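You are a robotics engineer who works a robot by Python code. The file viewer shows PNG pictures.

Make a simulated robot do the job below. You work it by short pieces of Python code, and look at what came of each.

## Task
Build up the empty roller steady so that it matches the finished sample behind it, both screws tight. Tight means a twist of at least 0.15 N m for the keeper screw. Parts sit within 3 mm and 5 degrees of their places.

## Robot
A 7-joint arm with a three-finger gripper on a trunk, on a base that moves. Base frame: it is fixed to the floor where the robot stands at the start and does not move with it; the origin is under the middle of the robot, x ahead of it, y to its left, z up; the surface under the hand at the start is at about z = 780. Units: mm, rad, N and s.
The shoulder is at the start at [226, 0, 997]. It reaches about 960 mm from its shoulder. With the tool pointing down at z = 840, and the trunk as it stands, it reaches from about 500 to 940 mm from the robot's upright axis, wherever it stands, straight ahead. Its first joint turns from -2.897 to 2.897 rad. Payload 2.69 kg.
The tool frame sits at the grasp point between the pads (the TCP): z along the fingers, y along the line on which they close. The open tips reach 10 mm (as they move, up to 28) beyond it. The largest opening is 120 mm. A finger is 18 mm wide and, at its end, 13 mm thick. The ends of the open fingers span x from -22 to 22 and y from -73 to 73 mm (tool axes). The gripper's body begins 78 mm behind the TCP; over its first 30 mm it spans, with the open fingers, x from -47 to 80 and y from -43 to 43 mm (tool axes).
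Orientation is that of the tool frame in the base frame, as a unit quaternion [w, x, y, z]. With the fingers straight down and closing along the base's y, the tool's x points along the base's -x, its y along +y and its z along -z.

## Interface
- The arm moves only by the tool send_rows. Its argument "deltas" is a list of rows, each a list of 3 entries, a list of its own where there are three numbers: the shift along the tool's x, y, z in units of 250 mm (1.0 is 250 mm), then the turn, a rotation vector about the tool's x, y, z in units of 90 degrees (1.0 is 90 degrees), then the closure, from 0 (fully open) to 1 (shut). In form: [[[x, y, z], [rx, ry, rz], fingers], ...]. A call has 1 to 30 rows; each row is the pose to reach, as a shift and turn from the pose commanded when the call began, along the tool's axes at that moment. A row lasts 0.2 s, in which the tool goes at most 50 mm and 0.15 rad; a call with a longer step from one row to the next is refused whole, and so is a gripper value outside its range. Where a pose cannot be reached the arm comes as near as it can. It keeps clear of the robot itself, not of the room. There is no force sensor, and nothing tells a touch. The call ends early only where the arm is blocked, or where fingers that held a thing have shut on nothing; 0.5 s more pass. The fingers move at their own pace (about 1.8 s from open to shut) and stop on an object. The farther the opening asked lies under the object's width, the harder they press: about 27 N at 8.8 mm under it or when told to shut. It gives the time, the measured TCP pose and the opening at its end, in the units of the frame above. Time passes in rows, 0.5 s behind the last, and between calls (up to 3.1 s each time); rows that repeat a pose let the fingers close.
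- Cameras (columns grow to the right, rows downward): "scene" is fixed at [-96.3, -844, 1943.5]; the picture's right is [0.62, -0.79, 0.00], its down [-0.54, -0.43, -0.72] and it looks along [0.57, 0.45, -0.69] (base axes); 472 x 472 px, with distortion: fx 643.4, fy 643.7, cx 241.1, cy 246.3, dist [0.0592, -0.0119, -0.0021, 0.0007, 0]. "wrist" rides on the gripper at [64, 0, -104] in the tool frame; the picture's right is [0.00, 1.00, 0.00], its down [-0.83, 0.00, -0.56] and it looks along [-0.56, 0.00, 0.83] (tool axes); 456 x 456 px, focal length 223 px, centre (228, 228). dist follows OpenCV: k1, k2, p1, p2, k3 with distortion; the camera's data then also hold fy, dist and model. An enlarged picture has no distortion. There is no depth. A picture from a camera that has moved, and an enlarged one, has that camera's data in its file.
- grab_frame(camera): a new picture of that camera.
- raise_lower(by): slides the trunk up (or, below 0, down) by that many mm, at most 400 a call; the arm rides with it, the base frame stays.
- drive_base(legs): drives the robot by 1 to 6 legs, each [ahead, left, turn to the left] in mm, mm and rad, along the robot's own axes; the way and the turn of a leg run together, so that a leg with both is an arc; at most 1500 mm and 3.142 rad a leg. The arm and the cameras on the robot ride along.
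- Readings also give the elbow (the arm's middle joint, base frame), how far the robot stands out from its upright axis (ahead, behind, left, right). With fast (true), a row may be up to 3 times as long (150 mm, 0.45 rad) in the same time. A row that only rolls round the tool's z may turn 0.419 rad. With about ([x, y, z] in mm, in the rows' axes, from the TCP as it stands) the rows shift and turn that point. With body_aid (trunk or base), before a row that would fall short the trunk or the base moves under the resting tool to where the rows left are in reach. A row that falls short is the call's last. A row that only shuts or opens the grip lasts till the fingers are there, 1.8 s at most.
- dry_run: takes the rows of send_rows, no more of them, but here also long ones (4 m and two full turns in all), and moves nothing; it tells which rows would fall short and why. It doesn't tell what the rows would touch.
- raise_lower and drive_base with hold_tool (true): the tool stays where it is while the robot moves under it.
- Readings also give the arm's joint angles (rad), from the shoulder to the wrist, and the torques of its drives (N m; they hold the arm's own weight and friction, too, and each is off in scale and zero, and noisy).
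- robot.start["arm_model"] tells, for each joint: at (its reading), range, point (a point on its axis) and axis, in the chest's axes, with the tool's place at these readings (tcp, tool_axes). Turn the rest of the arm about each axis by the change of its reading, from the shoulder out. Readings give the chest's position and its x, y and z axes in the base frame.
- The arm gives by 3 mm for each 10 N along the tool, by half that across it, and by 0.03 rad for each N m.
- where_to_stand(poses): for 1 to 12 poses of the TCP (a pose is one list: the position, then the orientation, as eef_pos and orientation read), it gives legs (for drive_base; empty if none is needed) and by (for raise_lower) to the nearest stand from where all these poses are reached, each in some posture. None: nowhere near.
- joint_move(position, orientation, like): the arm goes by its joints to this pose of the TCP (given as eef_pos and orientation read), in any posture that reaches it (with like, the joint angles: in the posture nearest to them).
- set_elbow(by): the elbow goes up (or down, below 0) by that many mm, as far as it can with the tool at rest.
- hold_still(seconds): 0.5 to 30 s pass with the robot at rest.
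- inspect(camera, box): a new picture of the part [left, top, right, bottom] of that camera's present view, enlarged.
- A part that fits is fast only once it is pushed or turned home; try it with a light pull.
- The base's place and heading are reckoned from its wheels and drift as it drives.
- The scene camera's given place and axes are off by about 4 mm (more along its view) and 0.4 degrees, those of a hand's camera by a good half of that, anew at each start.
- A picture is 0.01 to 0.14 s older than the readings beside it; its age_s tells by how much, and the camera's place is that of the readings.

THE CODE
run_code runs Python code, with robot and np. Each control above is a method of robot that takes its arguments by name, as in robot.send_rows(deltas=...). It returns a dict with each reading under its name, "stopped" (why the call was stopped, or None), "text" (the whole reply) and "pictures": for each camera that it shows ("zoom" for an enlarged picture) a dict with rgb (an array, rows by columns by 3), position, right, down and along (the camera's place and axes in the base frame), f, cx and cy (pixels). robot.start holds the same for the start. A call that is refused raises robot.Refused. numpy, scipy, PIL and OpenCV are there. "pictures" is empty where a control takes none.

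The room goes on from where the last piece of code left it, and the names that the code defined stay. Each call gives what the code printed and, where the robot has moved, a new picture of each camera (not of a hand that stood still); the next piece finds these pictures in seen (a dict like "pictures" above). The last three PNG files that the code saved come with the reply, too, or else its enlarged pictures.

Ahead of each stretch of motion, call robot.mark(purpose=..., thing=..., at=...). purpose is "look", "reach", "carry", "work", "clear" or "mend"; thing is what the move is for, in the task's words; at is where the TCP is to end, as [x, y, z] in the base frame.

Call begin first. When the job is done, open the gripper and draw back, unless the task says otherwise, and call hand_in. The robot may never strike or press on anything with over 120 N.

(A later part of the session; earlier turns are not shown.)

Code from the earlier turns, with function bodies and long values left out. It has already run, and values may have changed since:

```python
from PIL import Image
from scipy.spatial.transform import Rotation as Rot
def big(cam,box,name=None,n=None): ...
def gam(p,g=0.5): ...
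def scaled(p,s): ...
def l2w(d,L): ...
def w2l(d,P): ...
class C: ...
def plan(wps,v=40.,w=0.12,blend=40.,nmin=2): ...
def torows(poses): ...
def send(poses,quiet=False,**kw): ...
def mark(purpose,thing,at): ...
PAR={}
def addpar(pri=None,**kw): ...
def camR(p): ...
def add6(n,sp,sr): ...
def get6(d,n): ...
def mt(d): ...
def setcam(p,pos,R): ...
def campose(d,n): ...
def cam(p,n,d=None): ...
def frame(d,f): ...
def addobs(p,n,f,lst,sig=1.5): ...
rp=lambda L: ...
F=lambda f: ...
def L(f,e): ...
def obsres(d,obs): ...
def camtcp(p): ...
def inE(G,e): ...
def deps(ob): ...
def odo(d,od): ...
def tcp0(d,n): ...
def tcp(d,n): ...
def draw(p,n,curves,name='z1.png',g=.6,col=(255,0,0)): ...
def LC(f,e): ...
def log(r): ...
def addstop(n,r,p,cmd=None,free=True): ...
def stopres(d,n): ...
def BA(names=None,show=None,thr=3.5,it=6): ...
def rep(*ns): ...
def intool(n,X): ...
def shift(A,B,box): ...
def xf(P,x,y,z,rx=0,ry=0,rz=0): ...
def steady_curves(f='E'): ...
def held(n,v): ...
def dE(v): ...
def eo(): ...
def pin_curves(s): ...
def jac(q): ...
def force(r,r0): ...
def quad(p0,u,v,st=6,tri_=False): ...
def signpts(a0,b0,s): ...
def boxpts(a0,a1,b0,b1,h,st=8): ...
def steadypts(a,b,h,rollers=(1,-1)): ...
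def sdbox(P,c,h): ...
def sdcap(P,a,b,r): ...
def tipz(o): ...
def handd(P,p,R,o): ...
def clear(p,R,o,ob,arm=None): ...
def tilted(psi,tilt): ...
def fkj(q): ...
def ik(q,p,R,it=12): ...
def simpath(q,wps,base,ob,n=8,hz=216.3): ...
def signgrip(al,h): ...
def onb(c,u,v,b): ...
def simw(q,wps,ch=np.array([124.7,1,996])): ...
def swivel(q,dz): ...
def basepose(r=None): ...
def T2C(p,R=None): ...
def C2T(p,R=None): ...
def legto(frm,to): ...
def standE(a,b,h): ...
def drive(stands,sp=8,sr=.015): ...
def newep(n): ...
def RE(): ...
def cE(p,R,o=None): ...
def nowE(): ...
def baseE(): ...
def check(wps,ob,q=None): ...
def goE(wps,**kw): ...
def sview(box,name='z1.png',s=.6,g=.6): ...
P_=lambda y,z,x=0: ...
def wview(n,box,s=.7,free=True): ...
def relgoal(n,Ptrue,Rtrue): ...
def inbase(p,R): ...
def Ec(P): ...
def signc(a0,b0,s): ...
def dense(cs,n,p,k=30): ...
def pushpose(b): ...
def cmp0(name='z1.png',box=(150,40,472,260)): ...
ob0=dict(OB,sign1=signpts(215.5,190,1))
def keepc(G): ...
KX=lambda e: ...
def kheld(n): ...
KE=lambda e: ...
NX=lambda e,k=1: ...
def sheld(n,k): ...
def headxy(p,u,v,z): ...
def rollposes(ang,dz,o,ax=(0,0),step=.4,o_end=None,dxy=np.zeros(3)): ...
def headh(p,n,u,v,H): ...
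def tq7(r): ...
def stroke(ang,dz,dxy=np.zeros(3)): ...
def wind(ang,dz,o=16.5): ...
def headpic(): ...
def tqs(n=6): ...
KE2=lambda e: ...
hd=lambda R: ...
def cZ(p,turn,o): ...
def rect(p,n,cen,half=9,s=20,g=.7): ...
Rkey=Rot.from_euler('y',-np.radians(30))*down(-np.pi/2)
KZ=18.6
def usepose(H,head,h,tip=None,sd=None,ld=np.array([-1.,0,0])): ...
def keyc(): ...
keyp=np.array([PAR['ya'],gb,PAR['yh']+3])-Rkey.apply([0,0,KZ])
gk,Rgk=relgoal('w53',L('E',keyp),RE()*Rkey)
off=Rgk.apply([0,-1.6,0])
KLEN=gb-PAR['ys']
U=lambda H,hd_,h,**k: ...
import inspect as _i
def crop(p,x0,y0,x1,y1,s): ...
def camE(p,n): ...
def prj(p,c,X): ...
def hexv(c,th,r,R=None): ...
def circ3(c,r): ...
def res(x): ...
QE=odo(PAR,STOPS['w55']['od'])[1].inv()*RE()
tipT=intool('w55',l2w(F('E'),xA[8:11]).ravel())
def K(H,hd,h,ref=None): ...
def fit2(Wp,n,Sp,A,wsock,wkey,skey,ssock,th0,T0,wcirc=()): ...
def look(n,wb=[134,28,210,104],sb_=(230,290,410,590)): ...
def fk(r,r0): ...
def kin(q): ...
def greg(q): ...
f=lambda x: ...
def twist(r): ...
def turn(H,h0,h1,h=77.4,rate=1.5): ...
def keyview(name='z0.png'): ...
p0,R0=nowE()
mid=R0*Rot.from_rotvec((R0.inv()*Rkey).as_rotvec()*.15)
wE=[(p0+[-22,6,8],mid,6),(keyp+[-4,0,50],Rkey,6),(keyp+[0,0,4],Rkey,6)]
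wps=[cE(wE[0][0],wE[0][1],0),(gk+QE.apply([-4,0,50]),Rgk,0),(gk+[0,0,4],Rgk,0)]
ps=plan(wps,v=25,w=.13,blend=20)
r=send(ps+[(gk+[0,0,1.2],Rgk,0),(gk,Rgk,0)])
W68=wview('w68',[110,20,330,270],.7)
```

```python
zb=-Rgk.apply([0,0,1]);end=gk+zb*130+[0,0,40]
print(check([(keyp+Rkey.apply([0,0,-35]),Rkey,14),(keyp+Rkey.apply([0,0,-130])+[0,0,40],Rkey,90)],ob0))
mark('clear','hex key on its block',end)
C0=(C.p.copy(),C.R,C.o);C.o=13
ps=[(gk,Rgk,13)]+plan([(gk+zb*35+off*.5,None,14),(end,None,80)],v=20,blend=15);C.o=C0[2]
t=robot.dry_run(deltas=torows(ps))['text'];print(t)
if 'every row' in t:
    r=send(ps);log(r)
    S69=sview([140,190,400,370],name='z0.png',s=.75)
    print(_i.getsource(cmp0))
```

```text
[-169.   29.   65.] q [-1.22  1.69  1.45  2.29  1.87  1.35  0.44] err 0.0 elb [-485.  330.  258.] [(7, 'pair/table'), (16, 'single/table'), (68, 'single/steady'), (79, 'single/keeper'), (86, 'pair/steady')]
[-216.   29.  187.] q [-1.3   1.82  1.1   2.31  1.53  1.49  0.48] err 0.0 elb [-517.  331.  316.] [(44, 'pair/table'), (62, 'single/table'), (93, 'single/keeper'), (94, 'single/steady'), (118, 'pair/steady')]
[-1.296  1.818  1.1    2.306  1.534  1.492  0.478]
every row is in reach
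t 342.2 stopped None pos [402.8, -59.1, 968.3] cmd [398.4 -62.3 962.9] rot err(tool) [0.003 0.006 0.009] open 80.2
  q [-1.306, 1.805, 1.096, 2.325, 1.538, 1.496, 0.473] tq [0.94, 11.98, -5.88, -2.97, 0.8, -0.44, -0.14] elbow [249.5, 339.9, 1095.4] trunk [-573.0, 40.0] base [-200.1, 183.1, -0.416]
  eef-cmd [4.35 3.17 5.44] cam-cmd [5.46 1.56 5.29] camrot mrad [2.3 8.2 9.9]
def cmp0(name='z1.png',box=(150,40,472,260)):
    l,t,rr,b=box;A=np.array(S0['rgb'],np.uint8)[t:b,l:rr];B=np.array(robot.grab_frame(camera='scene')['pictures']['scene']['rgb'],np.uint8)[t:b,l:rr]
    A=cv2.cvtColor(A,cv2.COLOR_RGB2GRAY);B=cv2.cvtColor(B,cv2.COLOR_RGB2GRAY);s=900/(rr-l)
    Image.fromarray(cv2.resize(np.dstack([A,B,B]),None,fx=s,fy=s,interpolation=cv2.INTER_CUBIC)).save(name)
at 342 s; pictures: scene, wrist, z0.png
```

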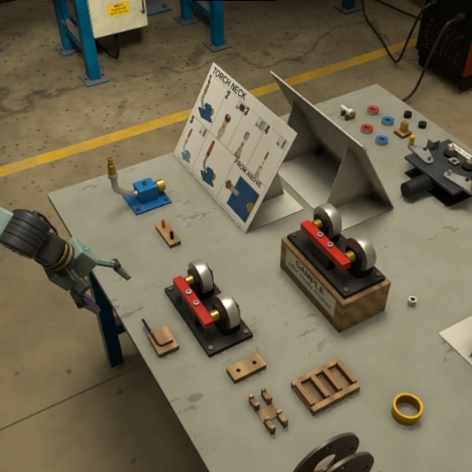

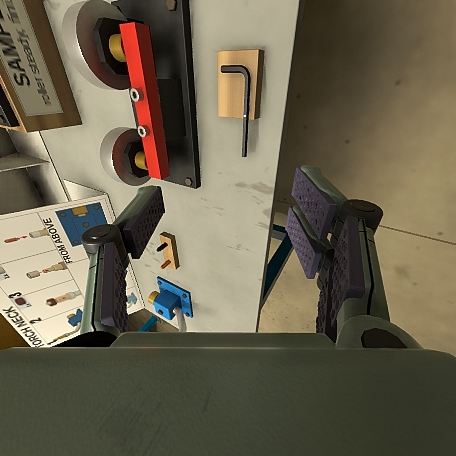

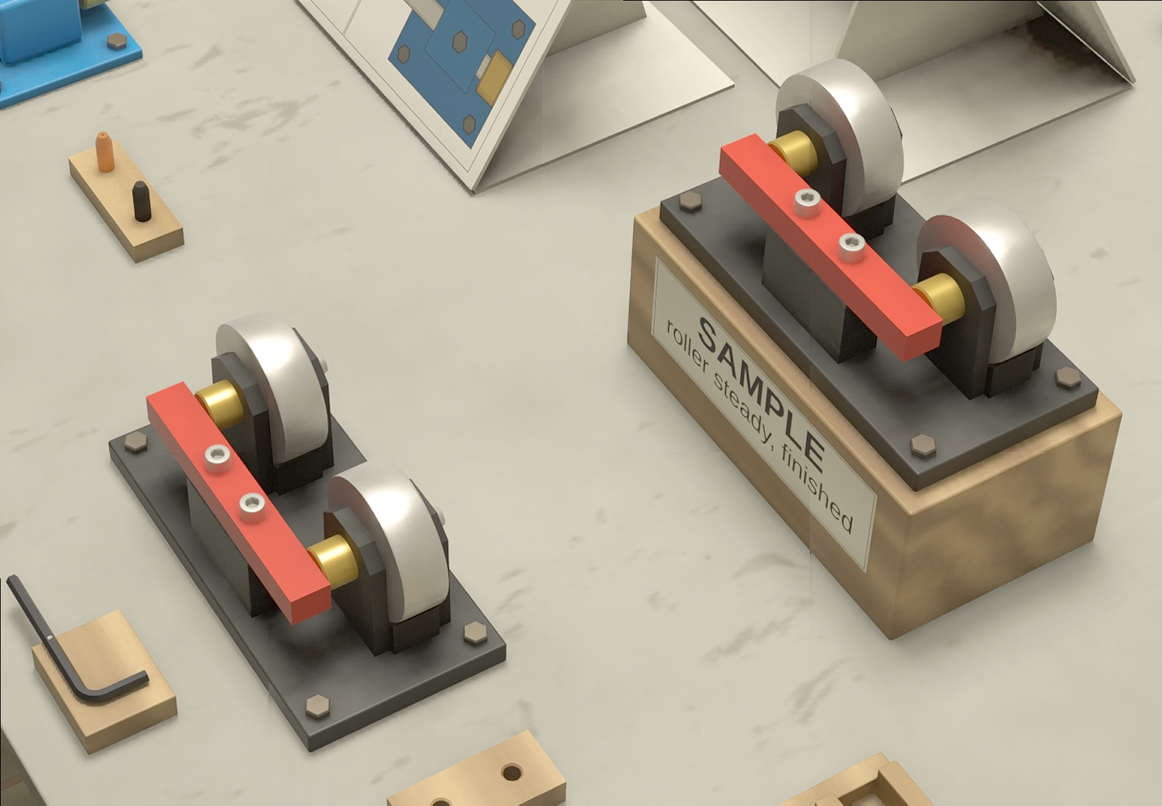

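```python
cmp0('z1.png',(30,40,472,472))
print({k:round(PAR[k],2) for k in 'ka kw kb k1 k2 c1 c2 c3 c4 rb ah R w hr hl sr sl tr sh'.split()})
P_=PAR;a=np.linspace(0,2*np.pi,61)
def ring(x,b,r): return np.c_[np.full(61,x),b+r*np.cos(a),P_['ah']+r*np.sin(a)]
cv=[np.array([[P_['ka']+i*P_['kw'],j*P_['kb'],P_['k2']] for i,j in((1,1),(1,-1),(-1,-1),(-1,1),(1,1))])]
for sgn in(1,-1):
    b=sgn*P_['rb'];cv+=[ring(P_['c1']-P_['hl'],b,P_['hr']),ring(-P_['w'],b,P_['R']),ring(P_['c1']+P_['sl'],b,P_['tr']),circ3([P_['ka'],sgn*P_['sb'],81.6],6.5)]
S70=scaled(big('scene',[160,195,390,360]),.85)
draw(S70,'scene',[l2w(F(f),c) for f in 'ES' for c in cv],name='z0.png',col=(0,255,0))
W70=scaled(big('wrist',[60,0,280,200]),.8);Image.fromarray(gam(W70,.6)).save('z2.png')
```

```text
{'ka': -34.62, 'kw': 10.93, 'kb': 79.78, 'k1': 55.62, 'k2': 73.37, 'c1': -4.67, 'c2': 4.33, 'c3': 30.9, 'c4': 39.82, 'rb': 61.87, 'ah': 65.73, 'R': 39.69, 'w': 24.85, 'hr': 11.9, 'hl': 17.06, 'sr': 7.63, 'sl': 54.05, 'tr': 4.97, 'sh': 81.55}
at 342 s; pictures: z1.png, z0.png, z2.png
```

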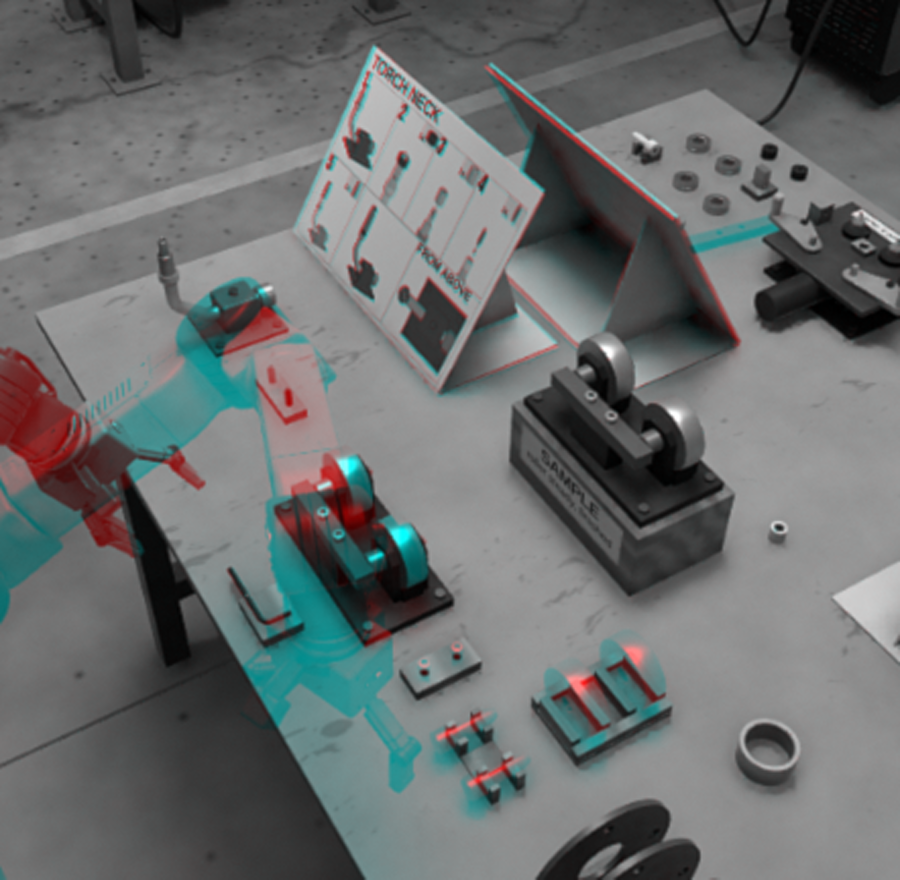

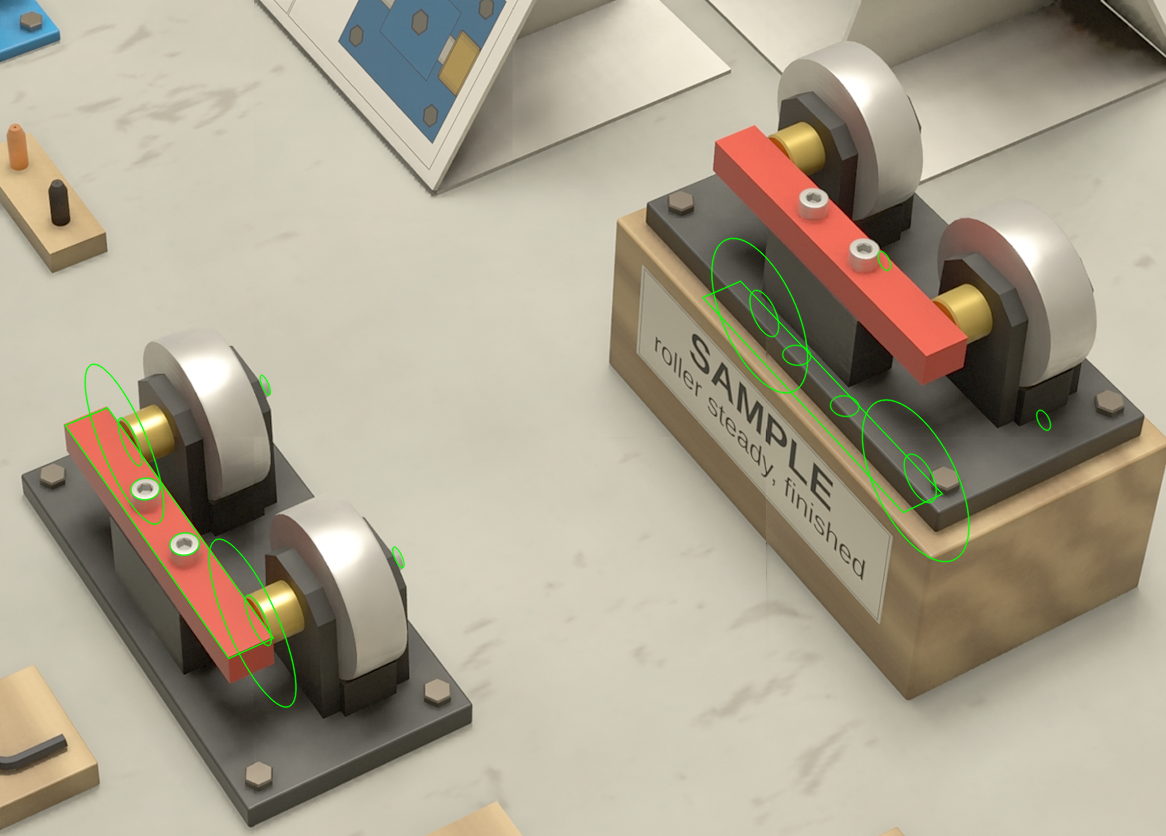

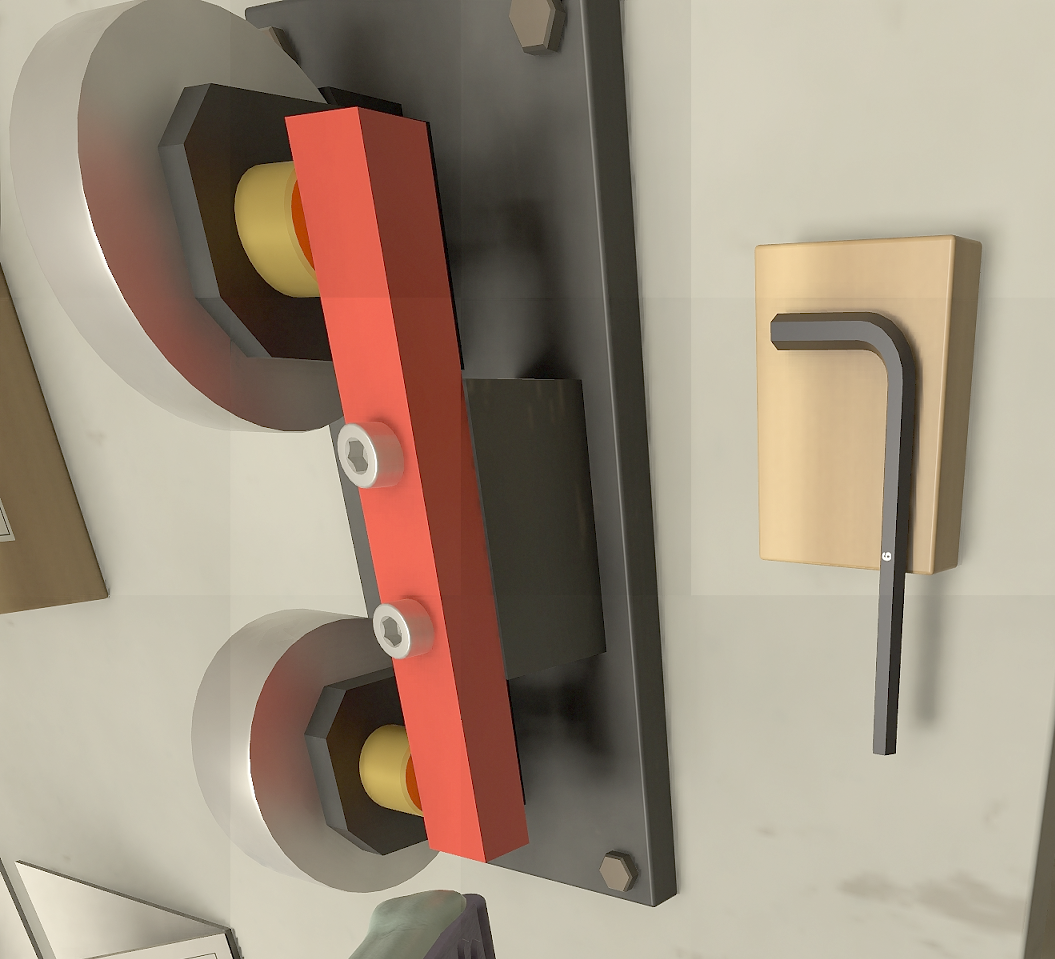

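```python
cv=cv[:1]
for sgn in(1,-1):
    b=sgn*P_['rb'];cv+=[ring(P_['c1']-P_['hl'],b,P_['hr']),ring((P_['c2']+P_['c3']-P_['w'])/2,b,P_['R']),ring(P_['c1']+P_['sl'],b,P_['tr']),circ3([P_['ka'],sgn*P_['sb'],81.6],6.5)]
draw(S70,'scene',[l2w(F('E'),c) for c in cv]+[l2w(F('S'),c+[0,0,P_['wh']]) for c in cv],name='z0.png',col=(0,255,0))
```

```text
at 342 s; pictures: z0.png
```

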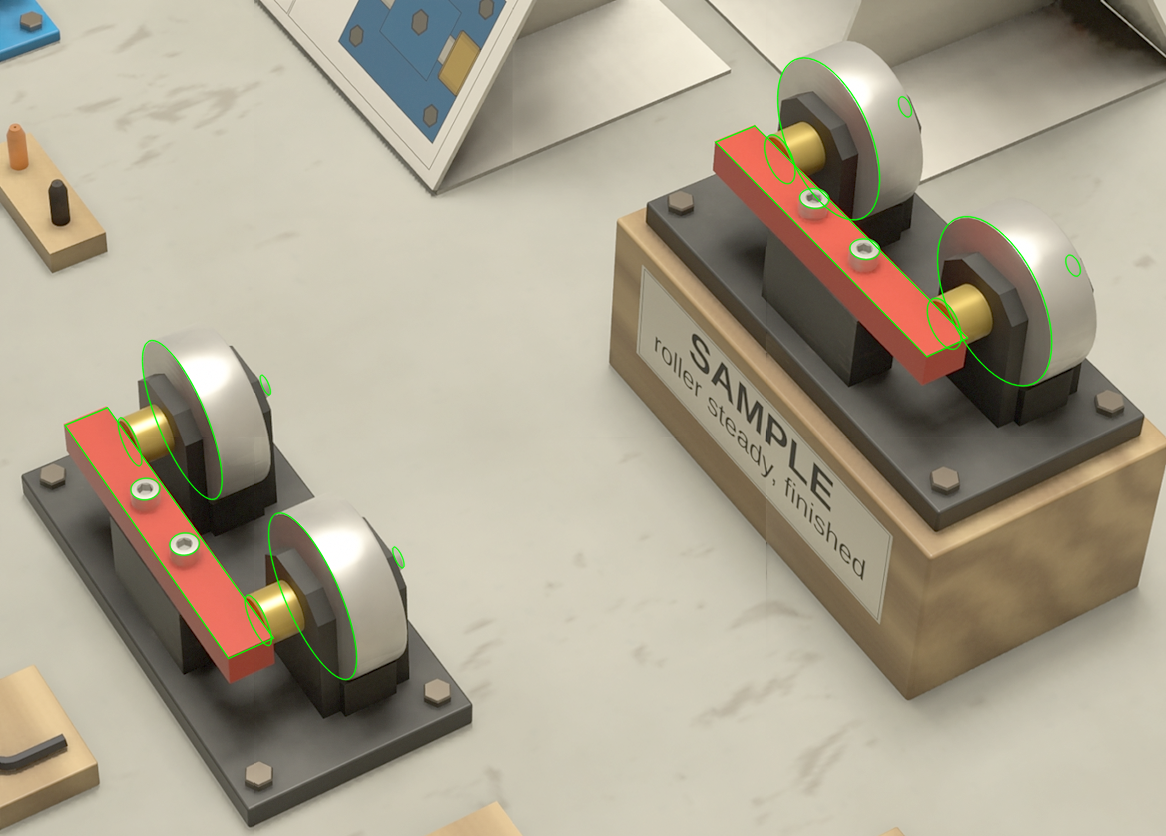

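Request:
hand_in()

```text
Handed in.
```

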